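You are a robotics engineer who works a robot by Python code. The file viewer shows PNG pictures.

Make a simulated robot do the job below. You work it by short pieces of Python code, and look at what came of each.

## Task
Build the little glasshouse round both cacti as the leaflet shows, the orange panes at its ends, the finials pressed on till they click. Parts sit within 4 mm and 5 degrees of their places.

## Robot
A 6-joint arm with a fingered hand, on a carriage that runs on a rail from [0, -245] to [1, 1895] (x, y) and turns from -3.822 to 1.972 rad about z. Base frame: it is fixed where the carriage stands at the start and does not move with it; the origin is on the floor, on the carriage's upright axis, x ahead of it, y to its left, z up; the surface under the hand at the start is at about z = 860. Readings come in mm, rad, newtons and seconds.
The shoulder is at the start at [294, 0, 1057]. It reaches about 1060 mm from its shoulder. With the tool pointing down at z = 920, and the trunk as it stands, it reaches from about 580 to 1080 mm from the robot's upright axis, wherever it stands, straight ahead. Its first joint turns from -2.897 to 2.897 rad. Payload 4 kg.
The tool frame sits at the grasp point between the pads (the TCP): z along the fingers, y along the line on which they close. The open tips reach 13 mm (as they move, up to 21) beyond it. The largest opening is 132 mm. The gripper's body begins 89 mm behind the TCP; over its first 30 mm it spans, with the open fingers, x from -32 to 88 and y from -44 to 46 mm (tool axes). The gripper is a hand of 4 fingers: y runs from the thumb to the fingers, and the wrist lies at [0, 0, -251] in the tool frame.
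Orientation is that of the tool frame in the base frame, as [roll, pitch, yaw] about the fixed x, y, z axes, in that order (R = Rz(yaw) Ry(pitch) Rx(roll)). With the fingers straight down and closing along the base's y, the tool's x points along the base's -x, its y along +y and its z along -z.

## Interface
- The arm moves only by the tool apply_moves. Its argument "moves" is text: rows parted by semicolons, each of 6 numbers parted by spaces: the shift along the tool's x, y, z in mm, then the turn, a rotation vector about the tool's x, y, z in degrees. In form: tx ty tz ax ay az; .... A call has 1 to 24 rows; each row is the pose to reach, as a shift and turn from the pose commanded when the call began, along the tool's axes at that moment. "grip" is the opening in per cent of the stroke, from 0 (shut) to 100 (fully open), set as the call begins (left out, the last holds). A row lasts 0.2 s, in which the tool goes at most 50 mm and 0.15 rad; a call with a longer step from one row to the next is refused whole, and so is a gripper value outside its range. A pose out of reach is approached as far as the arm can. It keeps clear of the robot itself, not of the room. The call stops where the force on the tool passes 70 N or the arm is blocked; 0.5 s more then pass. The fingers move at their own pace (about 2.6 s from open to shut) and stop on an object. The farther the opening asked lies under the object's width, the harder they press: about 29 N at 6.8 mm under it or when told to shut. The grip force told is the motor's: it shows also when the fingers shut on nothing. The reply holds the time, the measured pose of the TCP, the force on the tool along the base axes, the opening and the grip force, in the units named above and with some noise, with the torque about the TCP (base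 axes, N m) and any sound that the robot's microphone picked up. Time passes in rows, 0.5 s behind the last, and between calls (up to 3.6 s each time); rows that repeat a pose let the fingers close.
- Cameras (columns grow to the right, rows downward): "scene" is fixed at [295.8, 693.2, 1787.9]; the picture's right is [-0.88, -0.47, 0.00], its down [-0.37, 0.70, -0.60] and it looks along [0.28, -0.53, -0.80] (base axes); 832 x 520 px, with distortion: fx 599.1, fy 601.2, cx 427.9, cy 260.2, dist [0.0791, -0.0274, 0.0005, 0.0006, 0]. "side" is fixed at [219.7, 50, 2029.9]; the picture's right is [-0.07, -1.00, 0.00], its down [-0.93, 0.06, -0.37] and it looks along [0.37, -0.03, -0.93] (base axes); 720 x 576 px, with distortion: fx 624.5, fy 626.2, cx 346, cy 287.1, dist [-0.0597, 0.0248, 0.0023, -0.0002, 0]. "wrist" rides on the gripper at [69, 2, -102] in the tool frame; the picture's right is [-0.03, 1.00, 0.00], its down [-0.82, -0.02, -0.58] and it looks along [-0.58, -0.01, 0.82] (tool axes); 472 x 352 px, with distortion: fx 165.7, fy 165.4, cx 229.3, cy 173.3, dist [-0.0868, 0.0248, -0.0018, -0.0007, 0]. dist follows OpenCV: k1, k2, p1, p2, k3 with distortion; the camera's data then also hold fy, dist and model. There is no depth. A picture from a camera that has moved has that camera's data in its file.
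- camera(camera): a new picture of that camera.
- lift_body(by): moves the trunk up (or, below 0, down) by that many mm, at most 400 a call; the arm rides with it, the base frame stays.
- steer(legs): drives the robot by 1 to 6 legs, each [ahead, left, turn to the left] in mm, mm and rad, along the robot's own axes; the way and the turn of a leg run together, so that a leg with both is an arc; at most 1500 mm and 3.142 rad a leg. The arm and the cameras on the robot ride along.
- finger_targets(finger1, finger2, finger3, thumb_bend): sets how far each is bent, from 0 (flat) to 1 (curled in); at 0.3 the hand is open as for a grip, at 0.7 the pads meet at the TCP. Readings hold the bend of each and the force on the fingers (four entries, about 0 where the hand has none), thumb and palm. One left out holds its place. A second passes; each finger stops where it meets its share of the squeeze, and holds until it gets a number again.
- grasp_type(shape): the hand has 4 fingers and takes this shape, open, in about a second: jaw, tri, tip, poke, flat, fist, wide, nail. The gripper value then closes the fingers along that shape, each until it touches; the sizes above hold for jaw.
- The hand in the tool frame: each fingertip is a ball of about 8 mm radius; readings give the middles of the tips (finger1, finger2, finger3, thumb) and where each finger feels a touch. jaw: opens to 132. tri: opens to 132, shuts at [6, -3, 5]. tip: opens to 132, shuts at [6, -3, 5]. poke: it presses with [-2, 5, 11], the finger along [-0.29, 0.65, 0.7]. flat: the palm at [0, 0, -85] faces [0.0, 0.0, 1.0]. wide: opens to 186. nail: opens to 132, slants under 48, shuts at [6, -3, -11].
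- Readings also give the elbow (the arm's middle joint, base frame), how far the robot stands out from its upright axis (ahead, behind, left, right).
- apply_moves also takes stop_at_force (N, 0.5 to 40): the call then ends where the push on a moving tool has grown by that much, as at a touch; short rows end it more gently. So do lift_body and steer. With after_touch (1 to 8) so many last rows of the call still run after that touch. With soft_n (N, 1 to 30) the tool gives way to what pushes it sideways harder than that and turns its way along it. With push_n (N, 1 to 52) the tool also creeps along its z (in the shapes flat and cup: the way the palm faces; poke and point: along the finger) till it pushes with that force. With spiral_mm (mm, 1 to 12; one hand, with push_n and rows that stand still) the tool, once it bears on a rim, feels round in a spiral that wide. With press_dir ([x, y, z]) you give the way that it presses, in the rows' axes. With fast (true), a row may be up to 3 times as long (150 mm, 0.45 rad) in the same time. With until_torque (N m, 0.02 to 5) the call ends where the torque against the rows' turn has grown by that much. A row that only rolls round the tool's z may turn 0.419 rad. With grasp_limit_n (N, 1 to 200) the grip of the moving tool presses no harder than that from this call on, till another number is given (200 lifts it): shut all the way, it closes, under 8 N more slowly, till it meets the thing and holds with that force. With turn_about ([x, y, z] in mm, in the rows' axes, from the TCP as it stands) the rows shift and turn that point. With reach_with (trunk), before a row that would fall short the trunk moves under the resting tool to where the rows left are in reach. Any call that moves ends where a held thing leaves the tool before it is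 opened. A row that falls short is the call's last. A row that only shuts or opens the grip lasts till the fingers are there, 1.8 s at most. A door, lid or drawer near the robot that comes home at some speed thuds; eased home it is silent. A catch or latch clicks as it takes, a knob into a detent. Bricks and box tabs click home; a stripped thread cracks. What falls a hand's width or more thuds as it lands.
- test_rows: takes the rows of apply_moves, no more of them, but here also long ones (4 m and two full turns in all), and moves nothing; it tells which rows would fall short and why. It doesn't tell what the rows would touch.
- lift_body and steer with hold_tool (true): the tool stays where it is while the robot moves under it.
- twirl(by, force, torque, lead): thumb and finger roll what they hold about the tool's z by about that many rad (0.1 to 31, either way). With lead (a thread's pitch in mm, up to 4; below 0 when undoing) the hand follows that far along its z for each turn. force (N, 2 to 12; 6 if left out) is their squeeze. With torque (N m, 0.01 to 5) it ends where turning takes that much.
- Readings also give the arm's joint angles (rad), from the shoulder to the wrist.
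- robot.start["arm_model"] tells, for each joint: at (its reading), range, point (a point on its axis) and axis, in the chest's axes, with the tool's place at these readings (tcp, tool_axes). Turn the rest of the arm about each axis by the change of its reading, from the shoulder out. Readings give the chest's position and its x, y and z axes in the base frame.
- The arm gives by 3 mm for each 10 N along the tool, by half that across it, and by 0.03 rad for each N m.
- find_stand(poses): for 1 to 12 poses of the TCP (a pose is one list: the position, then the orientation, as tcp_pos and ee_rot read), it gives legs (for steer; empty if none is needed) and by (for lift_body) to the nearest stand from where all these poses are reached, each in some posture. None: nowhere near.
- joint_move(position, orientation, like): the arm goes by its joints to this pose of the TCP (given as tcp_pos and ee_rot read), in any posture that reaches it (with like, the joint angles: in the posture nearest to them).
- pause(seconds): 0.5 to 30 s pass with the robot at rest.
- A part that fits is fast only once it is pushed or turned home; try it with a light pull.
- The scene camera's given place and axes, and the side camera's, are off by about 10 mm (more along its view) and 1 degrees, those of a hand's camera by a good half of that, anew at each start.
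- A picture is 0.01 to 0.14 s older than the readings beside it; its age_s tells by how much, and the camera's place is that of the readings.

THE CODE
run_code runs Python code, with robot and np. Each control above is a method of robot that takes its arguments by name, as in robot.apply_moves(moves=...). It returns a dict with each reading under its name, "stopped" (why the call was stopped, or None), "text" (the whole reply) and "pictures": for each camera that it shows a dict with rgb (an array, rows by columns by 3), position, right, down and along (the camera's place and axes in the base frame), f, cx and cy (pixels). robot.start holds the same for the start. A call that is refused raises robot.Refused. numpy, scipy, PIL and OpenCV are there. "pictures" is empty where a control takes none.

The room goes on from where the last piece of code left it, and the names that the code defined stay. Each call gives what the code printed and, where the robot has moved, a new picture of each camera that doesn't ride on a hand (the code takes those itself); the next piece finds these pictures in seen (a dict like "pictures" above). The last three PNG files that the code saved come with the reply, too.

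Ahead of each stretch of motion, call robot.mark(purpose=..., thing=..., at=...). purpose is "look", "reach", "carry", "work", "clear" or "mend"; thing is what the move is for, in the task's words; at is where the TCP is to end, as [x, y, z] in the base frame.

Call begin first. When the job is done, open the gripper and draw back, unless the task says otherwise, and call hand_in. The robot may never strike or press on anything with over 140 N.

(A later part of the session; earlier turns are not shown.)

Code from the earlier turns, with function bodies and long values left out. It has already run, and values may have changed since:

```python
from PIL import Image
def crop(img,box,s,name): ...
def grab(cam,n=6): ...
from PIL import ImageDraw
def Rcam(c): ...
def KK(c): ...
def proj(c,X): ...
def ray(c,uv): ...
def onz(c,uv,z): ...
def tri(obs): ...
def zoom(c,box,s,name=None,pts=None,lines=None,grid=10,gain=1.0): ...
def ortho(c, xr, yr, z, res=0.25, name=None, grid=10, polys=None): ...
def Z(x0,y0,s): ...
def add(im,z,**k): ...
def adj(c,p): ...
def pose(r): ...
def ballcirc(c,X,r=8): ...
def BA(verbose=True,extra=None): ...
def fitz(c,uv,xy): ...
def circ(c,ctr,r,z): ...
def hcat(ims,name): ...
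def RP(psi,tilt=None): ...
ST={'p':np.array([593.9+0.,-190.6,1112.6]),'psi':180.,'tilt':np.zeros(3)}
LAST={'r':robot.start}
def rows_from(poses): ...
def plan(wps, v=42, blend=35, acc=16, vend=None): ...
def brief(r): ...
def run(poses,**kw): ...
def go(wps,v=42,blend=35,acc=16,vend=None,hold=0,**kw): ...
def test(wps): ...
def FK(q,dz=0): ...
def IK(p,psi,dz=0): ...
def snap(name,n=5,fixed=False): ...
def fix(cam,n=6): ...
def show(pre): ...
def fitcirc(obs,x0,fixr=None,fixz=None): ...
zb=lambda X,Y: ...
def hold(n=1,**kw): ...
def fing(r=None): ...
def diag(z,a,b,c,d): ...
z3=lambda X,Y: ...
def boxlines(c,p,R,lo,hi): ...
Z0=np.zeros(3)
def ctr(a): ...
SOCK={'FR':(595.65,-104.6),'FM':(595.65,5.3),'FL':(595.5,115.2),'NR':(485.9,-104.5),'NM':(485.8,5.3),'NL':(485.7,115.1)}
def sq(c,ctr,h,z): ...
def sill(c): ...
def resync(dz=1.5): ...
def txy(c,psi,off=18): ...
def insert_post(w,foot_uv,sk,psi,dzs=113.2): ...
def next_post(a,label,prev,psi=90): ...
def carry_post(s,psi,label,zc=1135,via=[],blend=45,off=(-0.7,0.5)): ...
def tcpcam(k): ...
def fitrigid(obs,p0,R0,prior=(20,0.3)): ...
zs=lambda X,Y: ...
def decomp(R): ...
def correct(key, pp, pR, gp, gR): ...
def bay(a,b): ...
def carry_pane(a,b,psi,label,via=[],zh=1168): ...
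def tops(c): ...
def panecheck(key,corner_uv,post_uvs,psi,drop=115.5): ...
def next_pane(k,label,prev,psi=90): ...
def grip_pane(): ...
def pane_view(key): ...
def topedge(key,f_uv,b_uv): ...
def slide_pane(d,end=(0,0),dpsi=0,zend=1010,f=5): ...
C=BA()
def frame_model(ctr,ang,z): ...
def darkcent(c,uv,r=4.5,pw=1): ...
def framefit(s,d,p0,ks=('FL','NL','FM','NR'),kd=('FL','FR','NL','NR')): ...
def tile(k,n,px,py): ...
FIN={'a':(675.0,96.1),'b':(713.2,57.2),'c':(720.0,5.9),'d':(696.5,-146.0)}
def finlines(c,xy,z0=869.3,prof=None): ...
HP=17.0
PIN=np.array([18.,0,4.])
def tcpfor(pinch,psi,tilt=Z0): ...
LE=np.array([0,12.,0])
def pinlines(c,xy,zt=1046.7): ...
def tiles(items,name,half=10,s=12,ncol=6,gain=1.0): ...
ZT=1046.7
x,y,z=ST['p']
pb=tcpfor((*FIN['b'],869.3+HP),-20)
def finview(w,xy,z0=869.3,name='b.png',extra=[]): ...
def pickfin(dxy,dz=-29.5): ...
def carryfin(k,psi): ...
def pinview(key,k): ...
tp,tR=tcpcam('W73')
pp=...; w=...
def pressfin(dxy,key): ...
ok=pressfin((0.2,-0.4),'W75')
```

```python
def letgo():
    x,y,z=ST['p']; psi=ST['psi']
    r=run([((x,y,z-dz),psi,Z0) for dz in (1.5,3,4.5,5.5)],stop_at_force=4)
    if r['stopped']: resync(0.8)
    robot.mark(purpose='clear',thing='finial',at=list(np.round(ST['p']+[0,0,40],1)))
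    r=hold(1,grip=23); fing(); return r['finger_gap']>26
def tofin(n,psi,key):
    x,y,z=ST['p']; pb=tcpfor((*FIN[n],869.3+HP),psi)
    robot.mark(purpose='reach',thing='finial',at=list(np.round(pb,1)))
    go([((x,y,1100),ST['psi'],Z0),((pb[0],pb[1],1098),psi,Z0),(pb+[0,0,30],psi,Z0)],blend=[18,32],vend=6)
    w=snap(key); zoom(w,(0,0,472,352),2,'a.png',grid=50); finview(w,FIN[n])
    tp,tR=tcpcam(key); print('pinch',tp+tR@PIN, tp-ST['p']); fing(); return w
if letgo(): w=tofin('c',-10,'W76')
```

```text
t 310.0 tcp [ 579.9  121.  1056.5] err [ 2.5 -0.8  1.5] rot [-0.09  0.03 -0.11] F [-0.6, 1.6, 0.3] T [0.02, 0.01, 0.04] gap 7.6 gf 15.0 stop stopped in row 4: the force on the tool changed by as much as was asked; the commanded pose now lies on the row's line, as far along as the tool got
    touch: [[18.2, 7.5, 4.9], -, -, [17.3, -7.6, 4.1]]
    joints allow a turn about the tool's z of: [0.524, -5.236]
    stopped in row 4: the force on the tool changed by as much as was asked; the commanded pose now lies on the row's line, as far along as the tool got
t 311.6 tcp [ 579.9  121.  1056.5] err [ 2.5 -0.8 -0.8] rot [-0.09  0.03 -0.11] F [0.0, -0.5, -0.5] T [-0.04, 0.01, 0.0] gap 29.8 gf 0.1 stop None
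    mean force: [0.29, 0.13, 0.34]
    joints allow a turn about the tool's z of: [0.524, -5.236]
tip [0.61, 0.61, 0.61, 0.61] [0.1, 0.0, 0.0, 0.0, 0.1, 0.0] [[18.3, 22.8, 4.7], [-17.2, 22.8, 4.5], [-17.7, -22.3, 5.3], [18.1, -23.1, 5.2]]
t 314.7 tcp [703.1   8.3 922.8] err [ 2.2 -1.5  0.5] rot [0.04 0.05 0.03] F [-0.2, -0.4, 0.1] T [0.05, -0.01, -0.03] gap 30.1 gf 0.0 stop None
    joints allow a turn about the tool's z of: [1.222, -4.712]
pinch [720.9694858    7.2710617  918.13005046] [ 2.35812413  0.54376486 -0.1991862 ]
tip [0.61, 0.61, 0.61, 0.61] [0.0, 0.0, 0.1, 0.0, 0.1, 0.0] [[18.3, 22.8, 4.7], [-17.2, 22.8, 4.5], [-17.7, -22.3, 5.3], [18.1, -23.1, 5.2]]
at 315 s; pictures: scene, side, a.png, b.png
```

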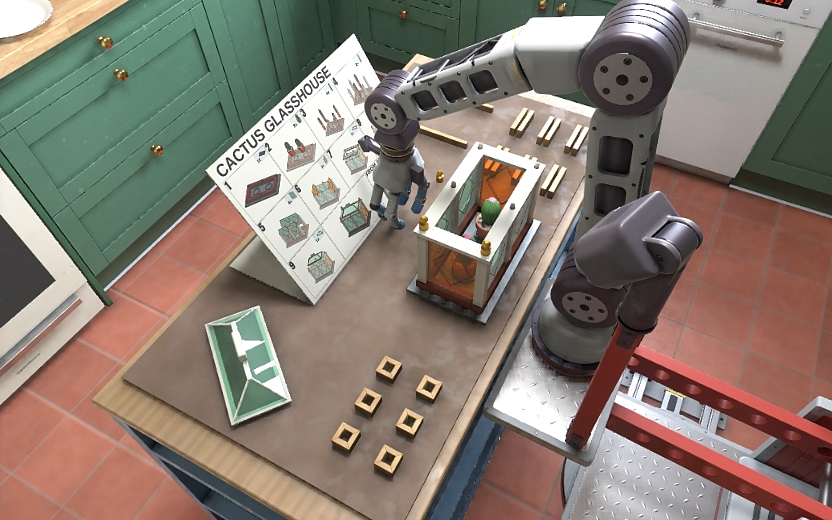

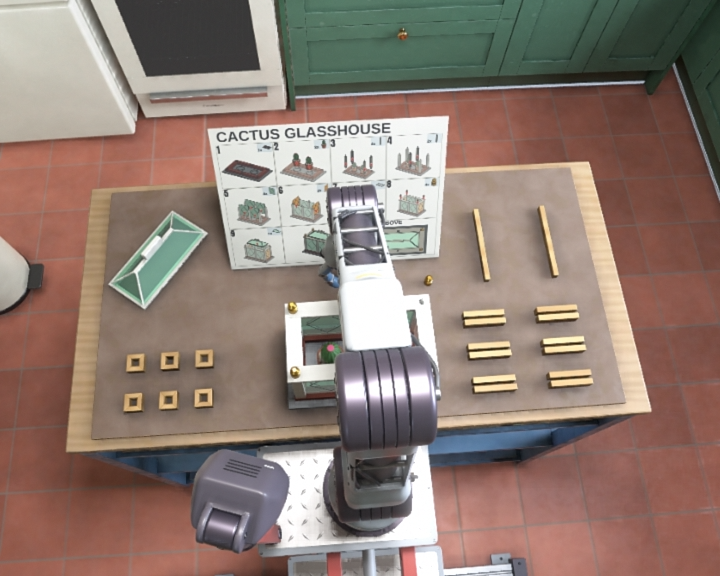

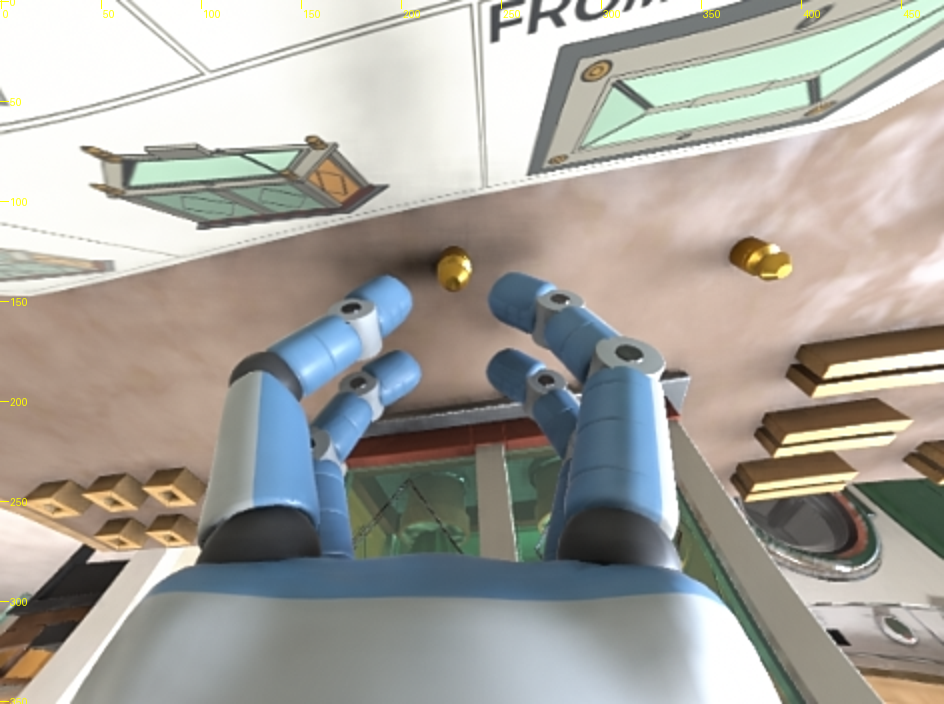

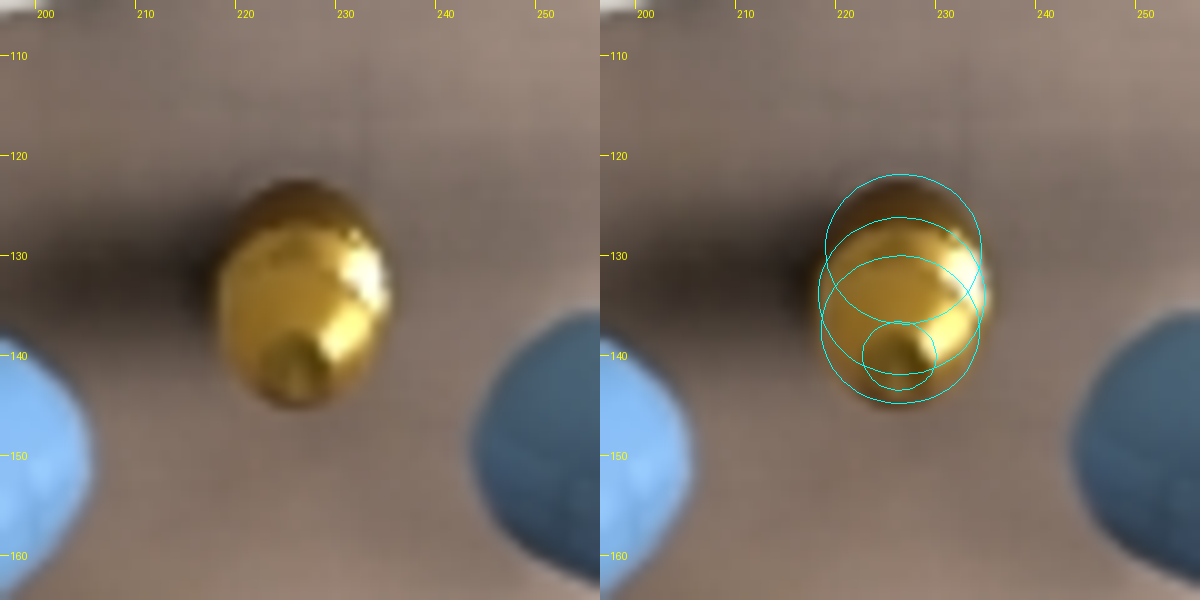

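```python
ok=pickfin((-1.2,-1.5),-30.8)
w=snap('W77'); tp,tR=tcpcam('W77'); pp=tp+tR@PIN; print(pp); finview(w,pp[:2],pp[2]-17.3,'c.png')
if ok:
    carryfin('NR',-10); w,pp=pinview('W78','NR')
```

```text
t 316.2 tcp [700.1   7.3 890.5] err [ 0.4 -1.  -1. ] rot [0.04 0.05 0.03] F [0.3, -0.3, -0.8] T [-0.02, 0.0, 0.02] gap 30.1 gf 0.1 stop None
    joints allow a turn about the tool's z of: [1.222, -4.712]
t 318.3 tcp [700.1   7.3 890.5] err [ 0.4 -1.  -1. ] rot [0.04 0.05 0.03] F [1.0, 0.0, -0.5] T [0.02, 0.01, -0.03] gap 8.0 gf 20.1 stop None
    mean force: [0.16, 0.07, 0.28]
    touch: [[19.3, 8.5, 3.7], -, -, [17.5, -7.6, 4.8]]
    joints allow a turn about the tool's z of: [1.222, -4.712]
tip [0.68, 0.72, 0.71, 0.67] [17.7, 0.0, 0.0, 0.0, 17.5, 0.1] [[18.0, 13.8, 4.1], [-18.4, 4.3, 3.5], [-17.7, -5.8, 3.5], [18.2, -10.8, 4.2]]
[718.92446643   4.60543959 886.83450021]
t 322.0 tcp [ 467.9 -102.  1083.4] err [ 1.1 -1.4  0.4] rot [ 0.03 -0.01  0.03] F [0.3, -0.6, 1.0] T [-0.04, -0.01, -0.01] gap 7.9 gf 19.9 stop None
    touch: [[18.5, 8.7, 3.6], -, -, [17.7, -4.7, 4.4]]
    joints allow a turn about the tool's z of: [1.745, -4.014]
tip [0.68, 0.72, 0.71, 0.67] [18.3, 0.0, 0.1, 0.0, 17.7, 0.0] [[18.1, 11.9, 4.2], [-18.4, 4.3, 3.5], [-17.7, -5.8, 3.5], [18.2, -10.8, 4.2]]
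pinch [ 485.59863796 -103.81151651 1079.67086216] [ 1.10162642 -0.12026494  0.69088128]
at 322 s; pictures: scene, side, c.png, a.png, b.png
```

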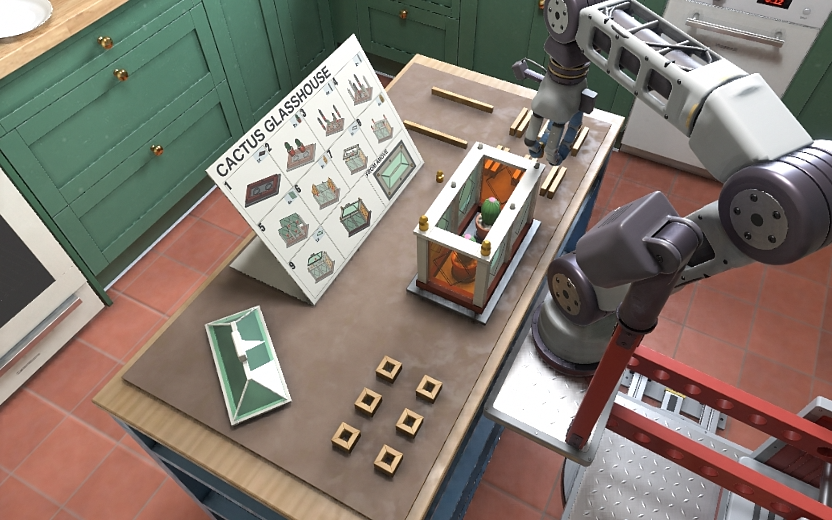

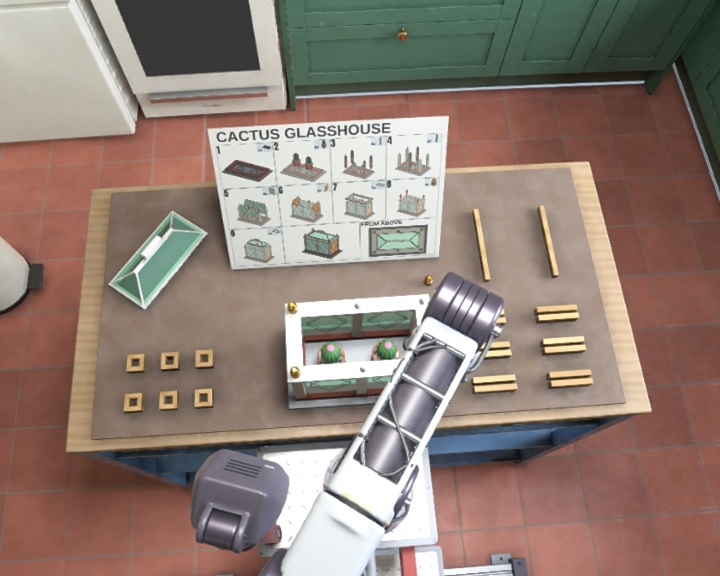

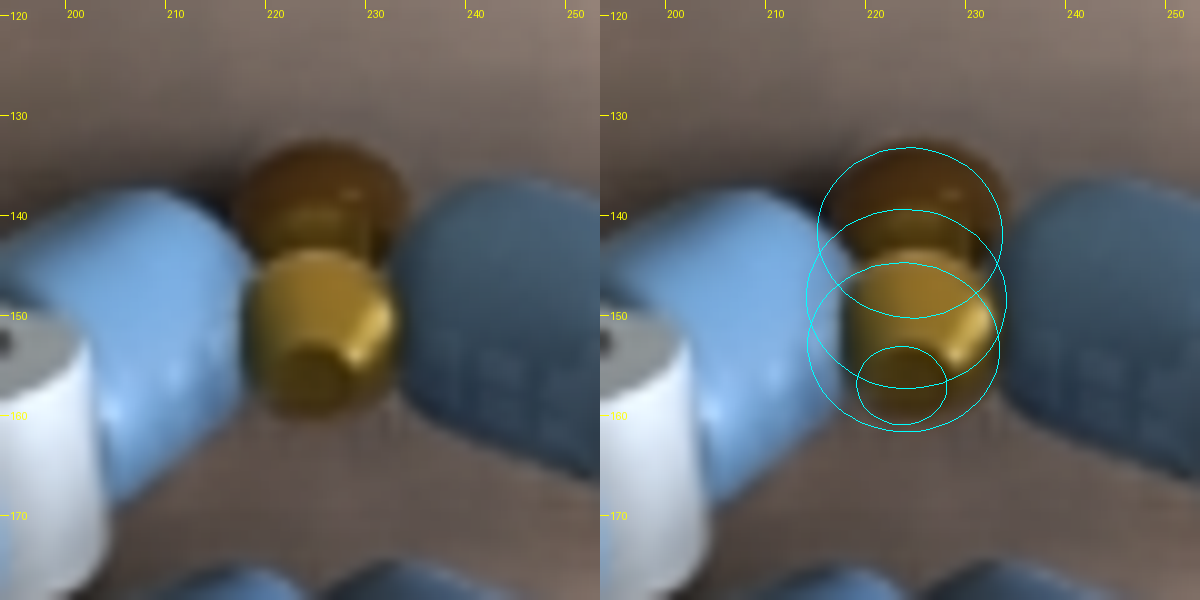

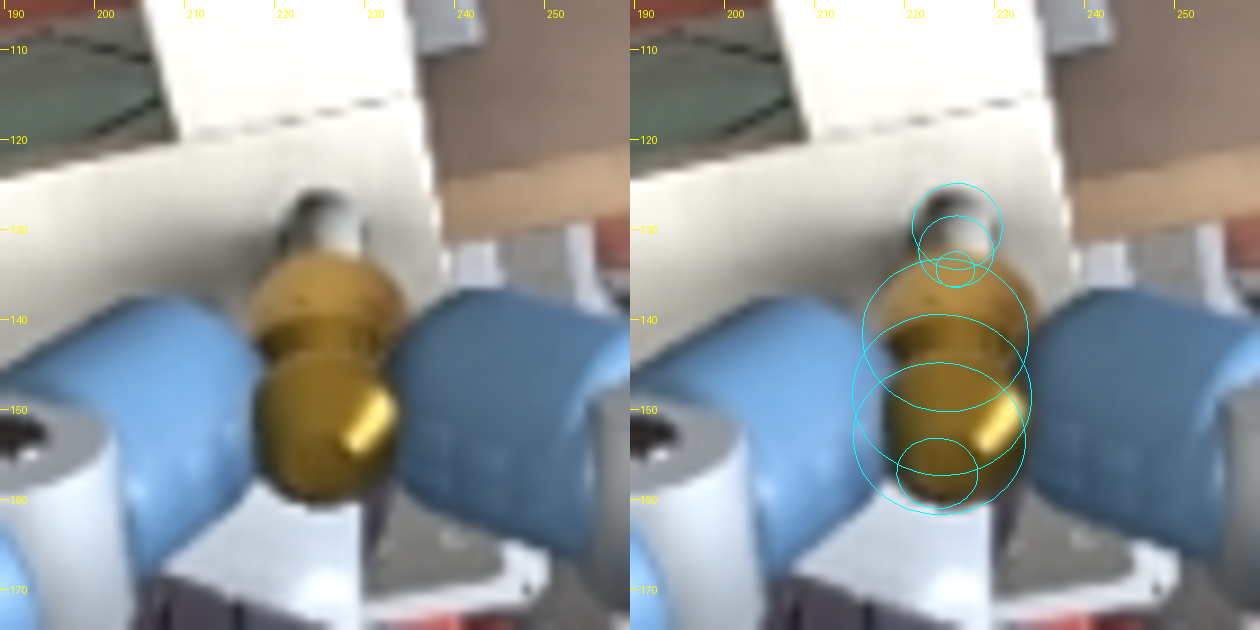

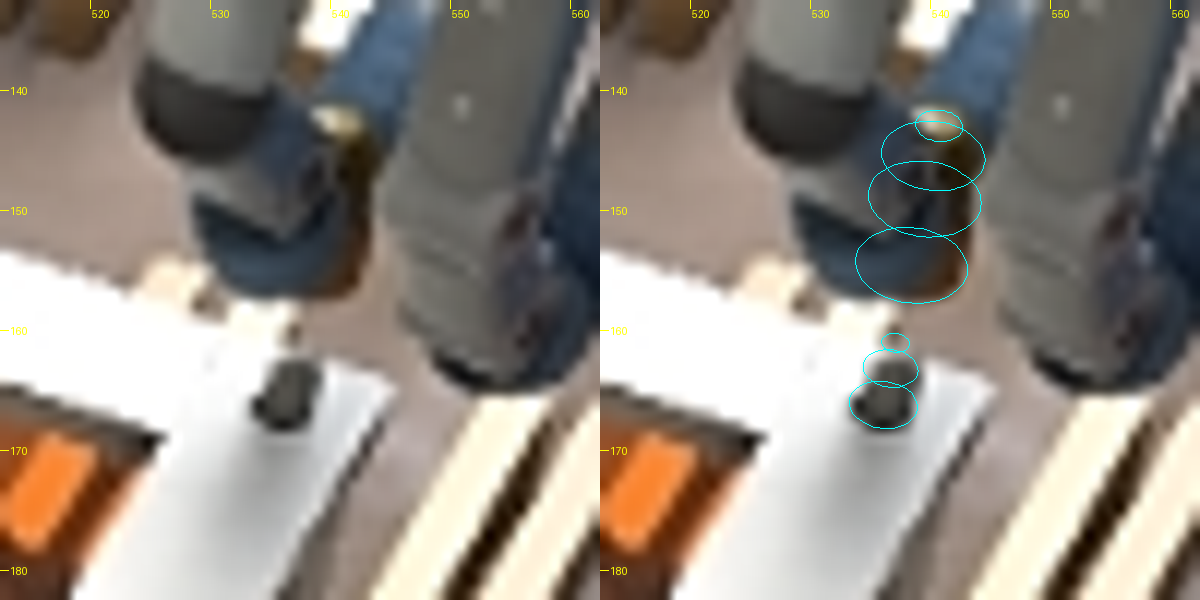

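```python
ok=pressfin((-0.9,0.9),'W79'); print(ok)
```

```text
t 324.8 tcp [ 467.6 -101.3 1057.3] err [ 1.7 -1.6  4.3] rot [ 0.03 -0.01  0.03] F [0.3, -0.2, 1.1] T [-0.01, -0.02, -0.03] gap 8.1 gf 20.2 stop stopped in row 11: the force on the tool changed by as much as was asked; the commanded pose now lies on the row's line, as far along as the tool got
    touch: [[19.1, 8.7, 4.0], -, -, [18.2, -6.4, 4.2]]
    joints allow a turn about the tool's z of: [1.745, -4.014]
    heard: snap
    stopped in row 11: the force on the tool changed by as much as was asked; the commanded pose now lies on the row's line, as far along as the tool got
tip [0.68, 0.72, 0.71, 0.67] [20.2, 0.1, 0.0, 0.0, 20.2, 0.1] [[18.1, 11.9, 4.2], [-18.4, 4.3, 3.5], [-17.7, -5.8, 3.5], [18.2, -9.7, 4.5]]
bottom 1036.0
t 326.0 tcp [ 467.9 -101.5 1059. ] err [ 2.  -1.8 -1.6] rot [0.04 0.05 0.03] F [-0.7, -0.7, -1.2] T [-0.02, 0.0, 0.0] gap 8.0 gf 20.2 stop None
    mean force: [-0.06, 0.01, -1.69]
    touch: [[19.0, 7.7, 4.1], -, -, [17.7, -6.6, 3.8]]
    joints allow a turn about the tool's z of: [1.745, -4.014]
True
at 326 s; pictures: scene, side, a.png
```

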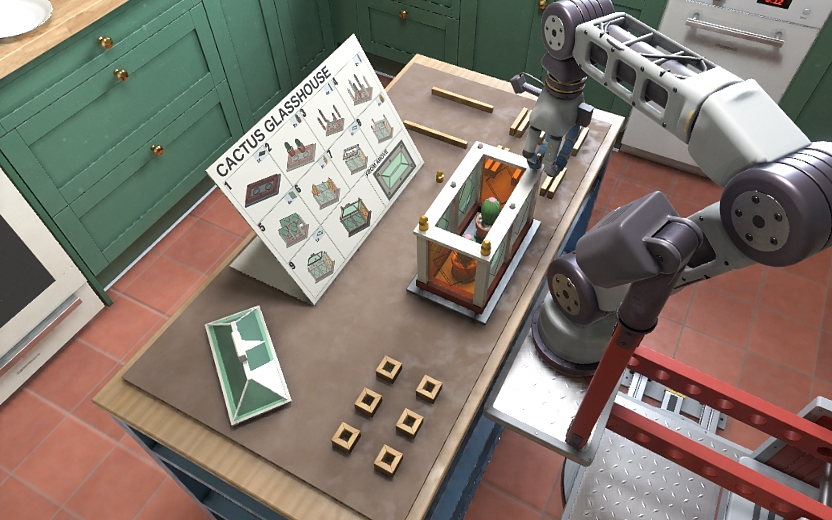

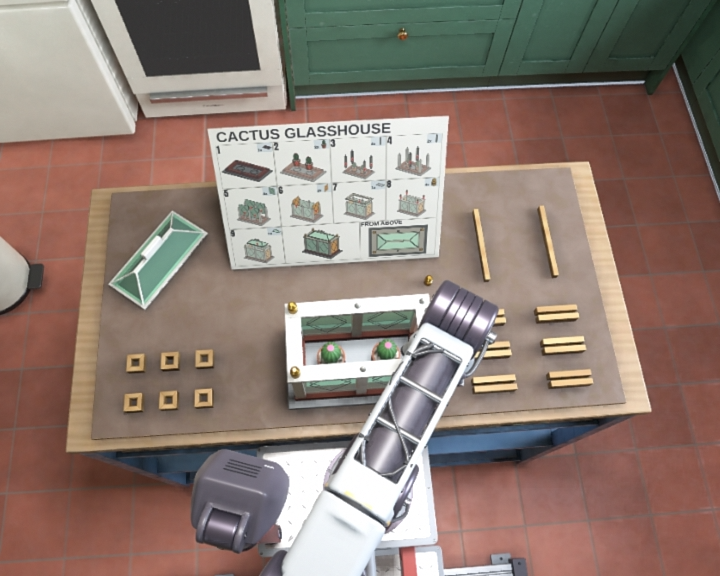

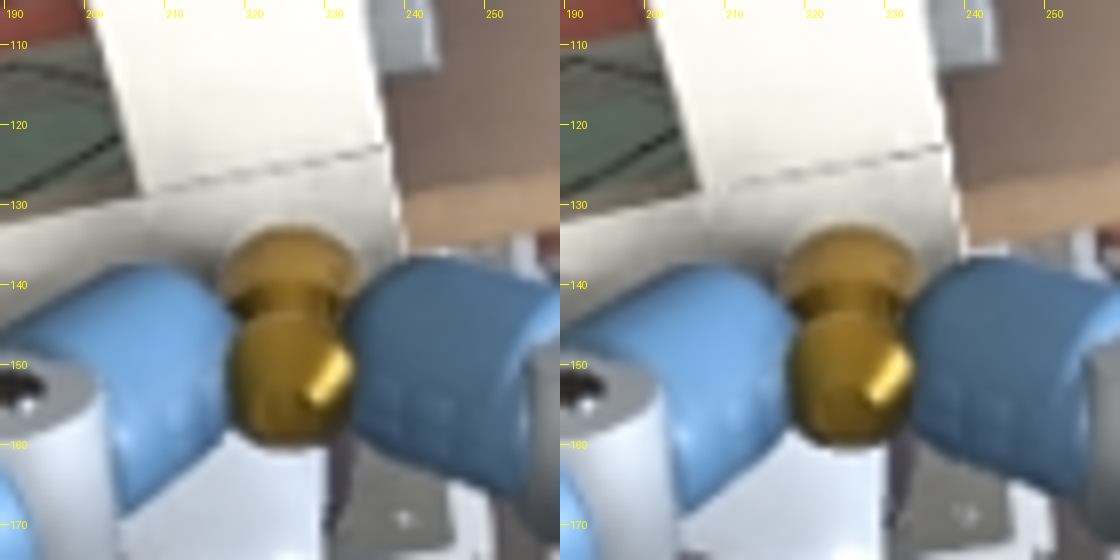

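```python
if letgo(): w=tofin('d',15,'W80')
```

```text
t 327.4 tcp [ 466.6 -100.7 1056.9] err [ 0.7 -1.   1.8] rot [ 0.15 -0.03  0.03] F [0.1, 0.1, 0.8] T [0.03, -0.04, -0.01] gap 7.1 gf 20.2 stop stopped in row 4: the force on the tool changed by as much as was asked; the commanded pose now lies on the row's line, as far along as the tool got
    touch: [[19.3, 7.8, 4.4], -, -, [17.8, -6.0, 5.7]]
    joints allow a turn about the tool's z of: [1.745, -4.014]
    stopped in row 4: the force on the tool changed by as much as was asked; the commanded pose now lies on the row's line, as far along as the tool got
t 329.0 tcp [ 466.7 -100.8 1056.6] err [ 0.8 -1.1 -1.1] rot [0.04 0.05 0.03] F [-0.1, -0.9, 0.6] T [0.02, -0.02, 0.0] gap 31.4 gf 0.0 stop None
    mean force: [-0.11, -0.12, 0.87]
    joints allow a turn about the tool's z of: [1.745, -4.014]
tip [0.6, 0.61, 0.61, 0.61] [0.0, 0.0, 0.1, 0.0, 0.0, 0.0] [[17.9, 24.0, 5.1], [-18.1, 22.7, 4.9], [-17.3, -22.4, 5.7], [18.3, -23.2, 5.4]]
t 332.3 tcp [ 678.1 -150.3  921.5] err [ 0.4 -0.4 -0.8] rot [-0.06  0.1   0.01] F [-1.2, -0.6, 0.7] T [-0.02, 0.03, 0.02] gap 30.6 gf 0.0 stop None
    joints allow a turn about the tool's z of: [2.094, -3.84]
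pinch [ 695.90870077 -145.68233356  916.95547417] [ 0.82153537 -0.48746998 -1.2950503 ]
tip [0.61, 0.61, 0.61, 0.61] [0.0, 0.1, 0.1, 0.1, 0.1, 0.0] [[18.0, 23.1, 5.3], [-18.1, 22.7, 4.9], [-17.3, -22.4, 5.7], [18.3, -23.2, 5.4]]
at 332 s; pictures: scene, side, a.png, b.png
```

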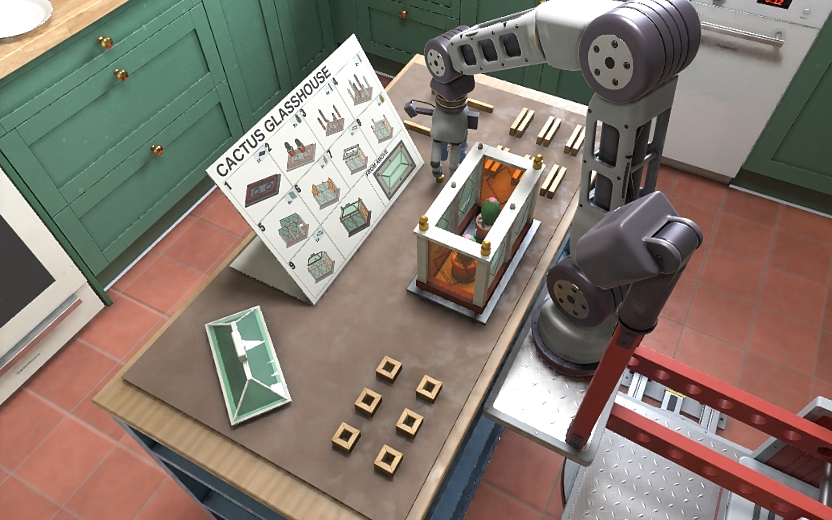

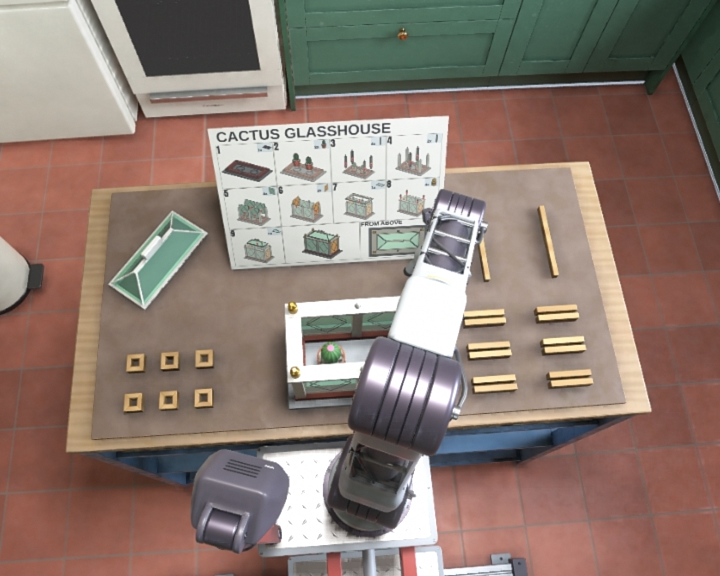

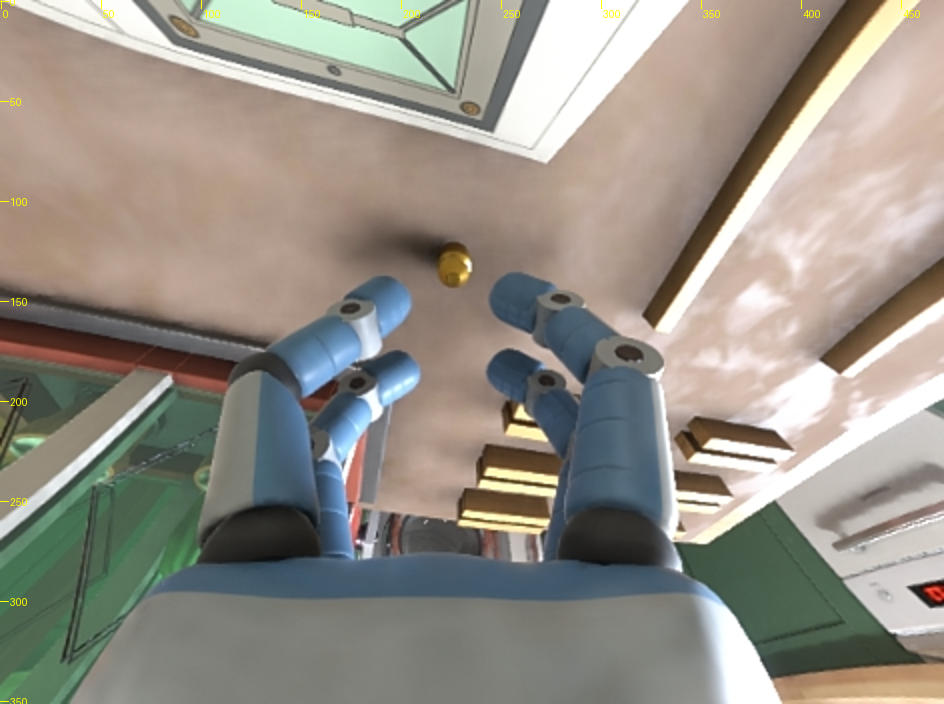

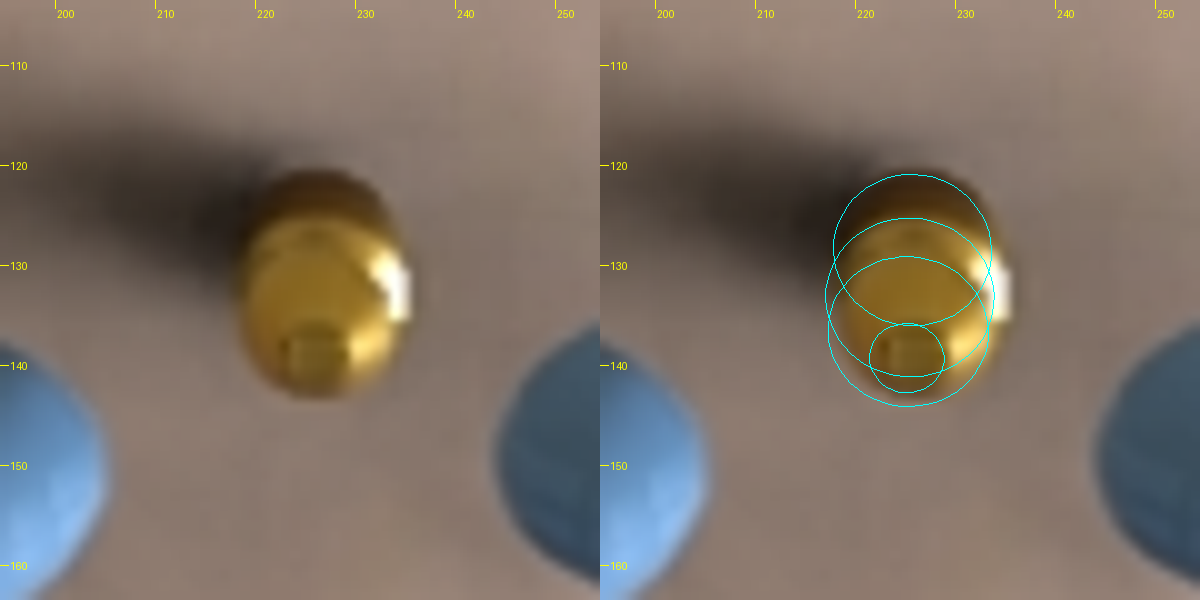

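```python
ok=pickfin((1.8,-1.4),-30.3)
w=snap('W81'); tp,tR=tcpcam('W81'); pp=tp+tR@PIN; print(pp); finview(w,pp[:2],pp[2]-17.3,'c.png')
if ok:
    carryfin('FR',15); w,pp=pinview('W82','FR')
```

```text
t 333.6 tcp [ 681.1 -151.3  891.3] err [ 1.6 -0.  -0.7] rot [-0.06  0.1   0.01] F [0.3, 0.2, -0.2] T [0.01, -0.03, 0.03] gap 30.6 gf 0.1 stop None
    joints allow a turn about the tool's z of: [2.094, -3.84]
t 336.1 tcp [ 681.2 -151.3  891.5] err [ 1.7 -0.  -0.5] rot [-0.06  0.1   0.01] F [-0.2, -0.6, -0.6] T [-0.01, 0.01, 0.02] gap 8.4 gf 20.0 stop None
    mean force: [0.03, -0.07, 0.05]
    touch: [[18.4, 7.5, 5.3], -, -, [18.6, -8.0, 4.7]]
    joints allow a turn about the tool's z of: [2.094, -3.84]
tip [0.69, 0.72, 0.71, 0.66] [16.0, 0.0, 0.0, 0.1, 15.6, 0.1] [[18.2, 11.5, 3.4], [-18.1, 3.4, 4.6], [-17.5, -5.9, 3.5], [17.6, -12.6, 3.9]]
[ 699.5486166  -144.92478977  887.60910901]
t 339.0 tcp [ 577.7 -109.1 1081.1] err [ 0.8 -0.6 -1.9] rot [-0.06  0.1   0.01] F [-0.7, -0.4, -0.1] T [-0.01, 0.0, -0.01] gap 8.1 gf 19.8 stop None
    touch: [[17.9, 6.6, 4.5], -, -, [18.2, -8.2, 4.9]]
    joints allow a turn about the tool's z of: [2.094, -3.84]
tip [0.69, 0.72, 0.71, 0.66] [17.5, 0.1, 0.0, 0.1, 17.0, 0.0] [[18.2, 11.5, 3.4], [-18.1, 3.4, 4.6], [-18.0, -5.2, 4.0], [17.6, -12.6, 3.9]]
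pinch [ 595.30323403 -105.22665515 1077.98930577] [ 1.06282869 -1.43830805 -0.98268792]
at 339 s; pictures: scene, side, c.png, a.png, b.png
```

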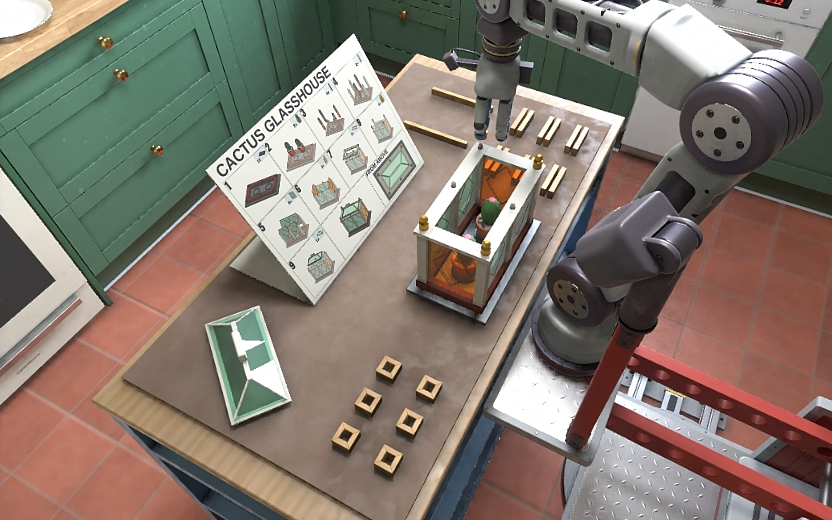

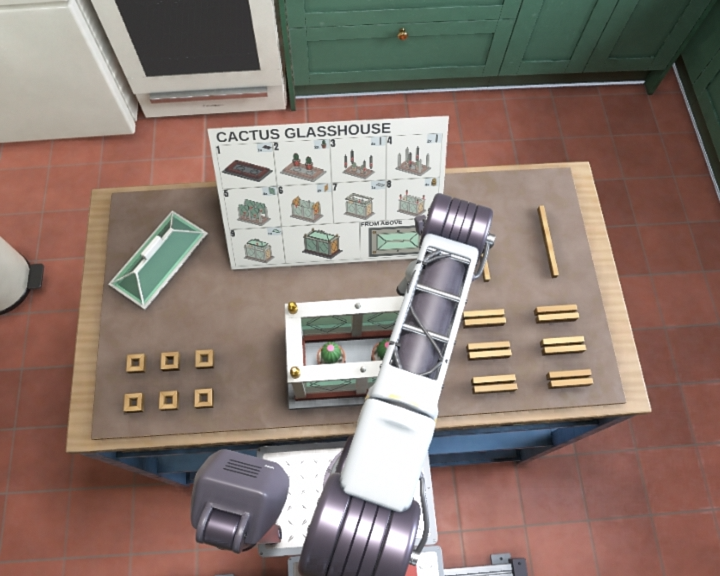

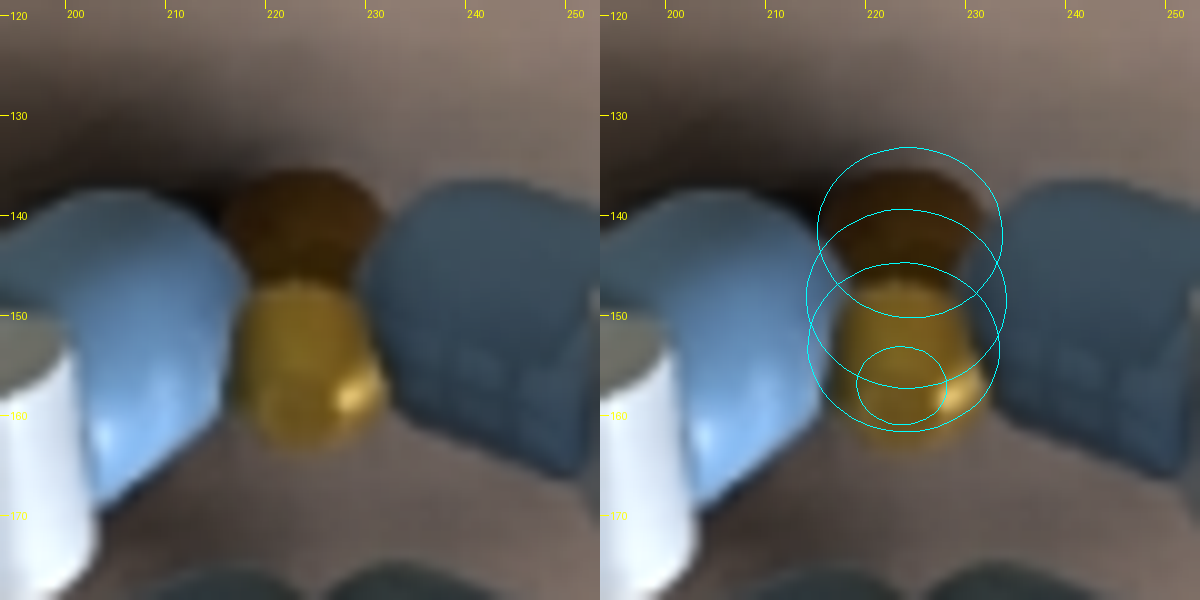

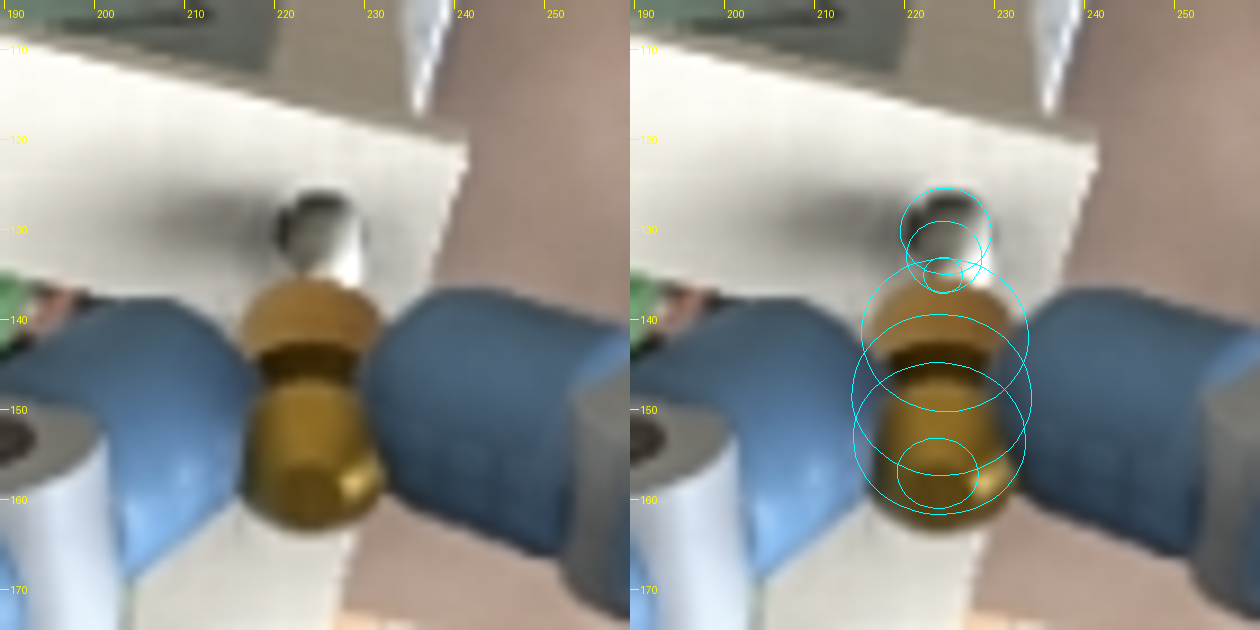

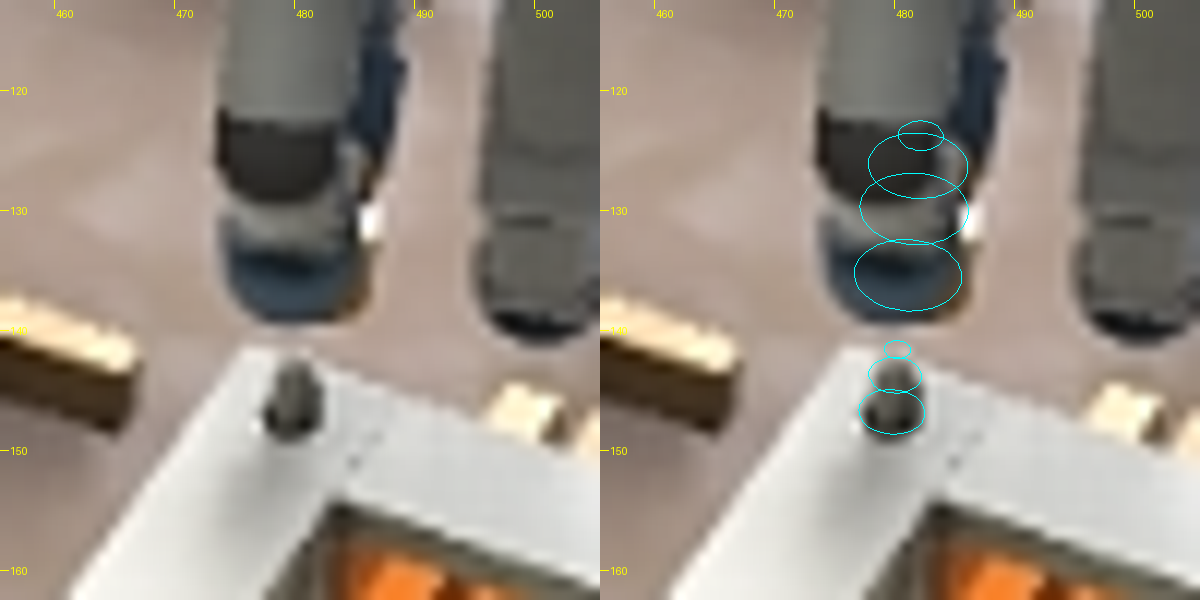

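```python
ok=pressfin((1.3,-0.6),'W83'); print(ok)
```

```text
t 341.8 tcp [ 579.5 -109.  1057.1] err [1.3 0.1 4.1] rot [-0.05  0.05  0.01] F [-0.2, -0.1, 2.2] T [0.01, -0.04, 0.02] gap 8.4 gf 20.3 stop stopped in row 11: the force on the tool changed by as much as was asked; the commanded pose now lies on the row's line, as far along as the tool got
    touch: [[17.4, 7.5, 4.2], -, -, [18.1, -9.0, 3.6]]
    joints allow a turn about the tool's z of: [2.094, -3.84]
    heard: snap
    stopped in row 11: the force on the tool changed by as much as was asked; the commanded pose now lies on the row's line, as far along as the tool got
tip [0.69, 0.72, 0.71, 0.66] [19.1, 0.1, 0.1, 0.1, 19.5, 0.0] [[18.2, 11.5, 3.4], [-18.1, 3.4, 4.6], [-18.0, -5.2, 4.0], [17.6, -12.6, 3.9]]
bottom 1035.8
t 343.1 tcp [ 579.7 -110.1 1059.2] err [ 1.5 -1.  -1.2] rot [-0.06  0.1   0.01] F [0.4, -0.4, -2.0] T [-0.02, 0.0, -0.02] gap 8.0 gf 19.9 stop None
    mean force: [-0.04, 0.13, -2.06]
    touch: [[16.8, 6.8, 3.7], -, -, [18.0, -6.9, 3.1]]
    joints allow a turn about the tool's z of: [2.094, -3.84]
True
at 343 s; pictures: scene, side, a.png
```

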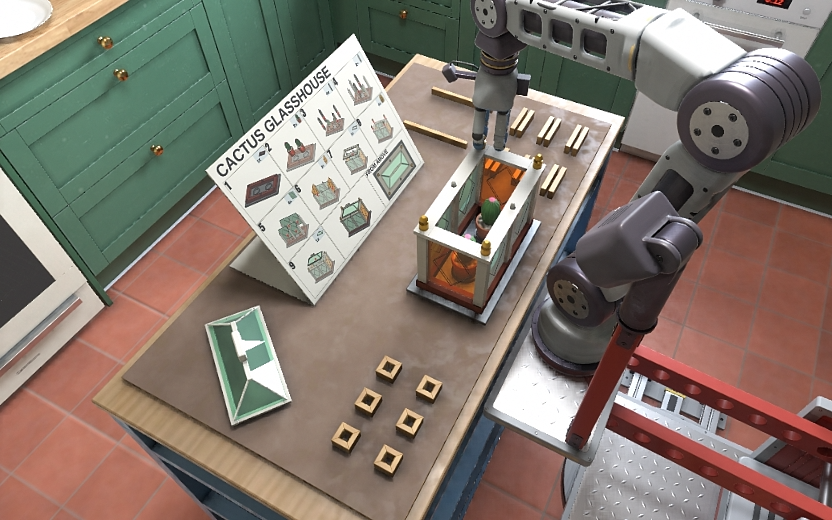

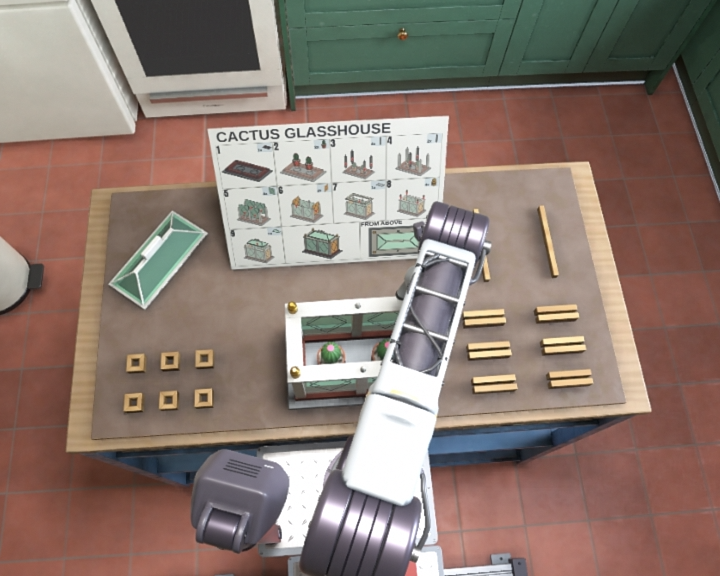

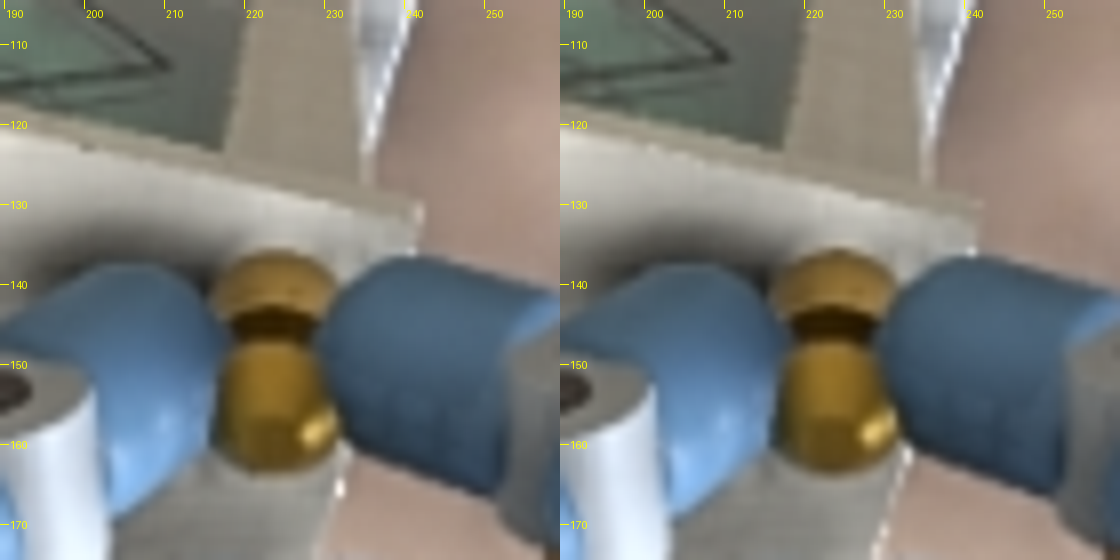

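```python
s=fix('scene',10); d=fix('side',10); C['S83']=s; C['D83']=d
zoom(s,(190,295,310,435),8,'a.png')
zoom(d,(100,200,220,320),8,'b.png')
res=[]
for key in C:
    if not key.startswith('W'): continue
    c=C[key]; P=np.array([784,392,915.]); v=P-c['position']; dist=np.linalg.norm(v)
    if v@c['along']/dist<0.5: continue
    uv=proj(c,P)[0]
    if 10<uv[0]<462 and 10<uv[1]<270: res.append((round(dist),key,np.round(uv)))
res.sort(key=lambda t:t[0]); print(res)
ims=[]
for dist,key,uv in res[:6]:
    im=zoom(C[key],(uv[0]-60,uv[1]-60,uv[0]+60,uv[1]+60),4,grid=20); ImageDraw.Draw(im).text((200,30),f'{key} {dist}',fill=(255,0,0)); ims.append(im)
o=Image.new('RGB',(480*3,480*2))
for i,im in enumerate(ims): o.paste(im,(480*(i%3),480*(i//3)))
o.save('c.png')
```

```text
[(264, 'W3', array([390., 235.])), (264, 'W4', array([390., 235.])), (291, 'W23', array([417.,  91.])), (293, 'W8', array([404., 225.])), (304, 'W29', array([387., 143.])), (340, 'W2', array([270., 239.])), (362, 'W26', array([439., 142.])), (395, 'W12', array([454.,  31.])), (398, 'W7', array([332., 152.])), (404, 'W34', array([244., 250.])), (422, 'W1', array([261., 193.])), (470, 'W54', array([349., 236.])), (482, 'W9', array([405., 264.])), (493, 'W32', array([439., 218.])), (493, 'W33', array([439., 218.])), (503, 'W31', array([426., 207.])), (512, 'W30', array([408., 200.])), (555, 'W5', array([461., 267.])), (556, 'W53', array([322., 189.])), (624, 'W57', array([444., 233.])), (689, 'W56', array([390., 186.])), (707, 'W0', array([452., 184.]))]
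at 343 s; pictures: a.png, b.png, c.png
```

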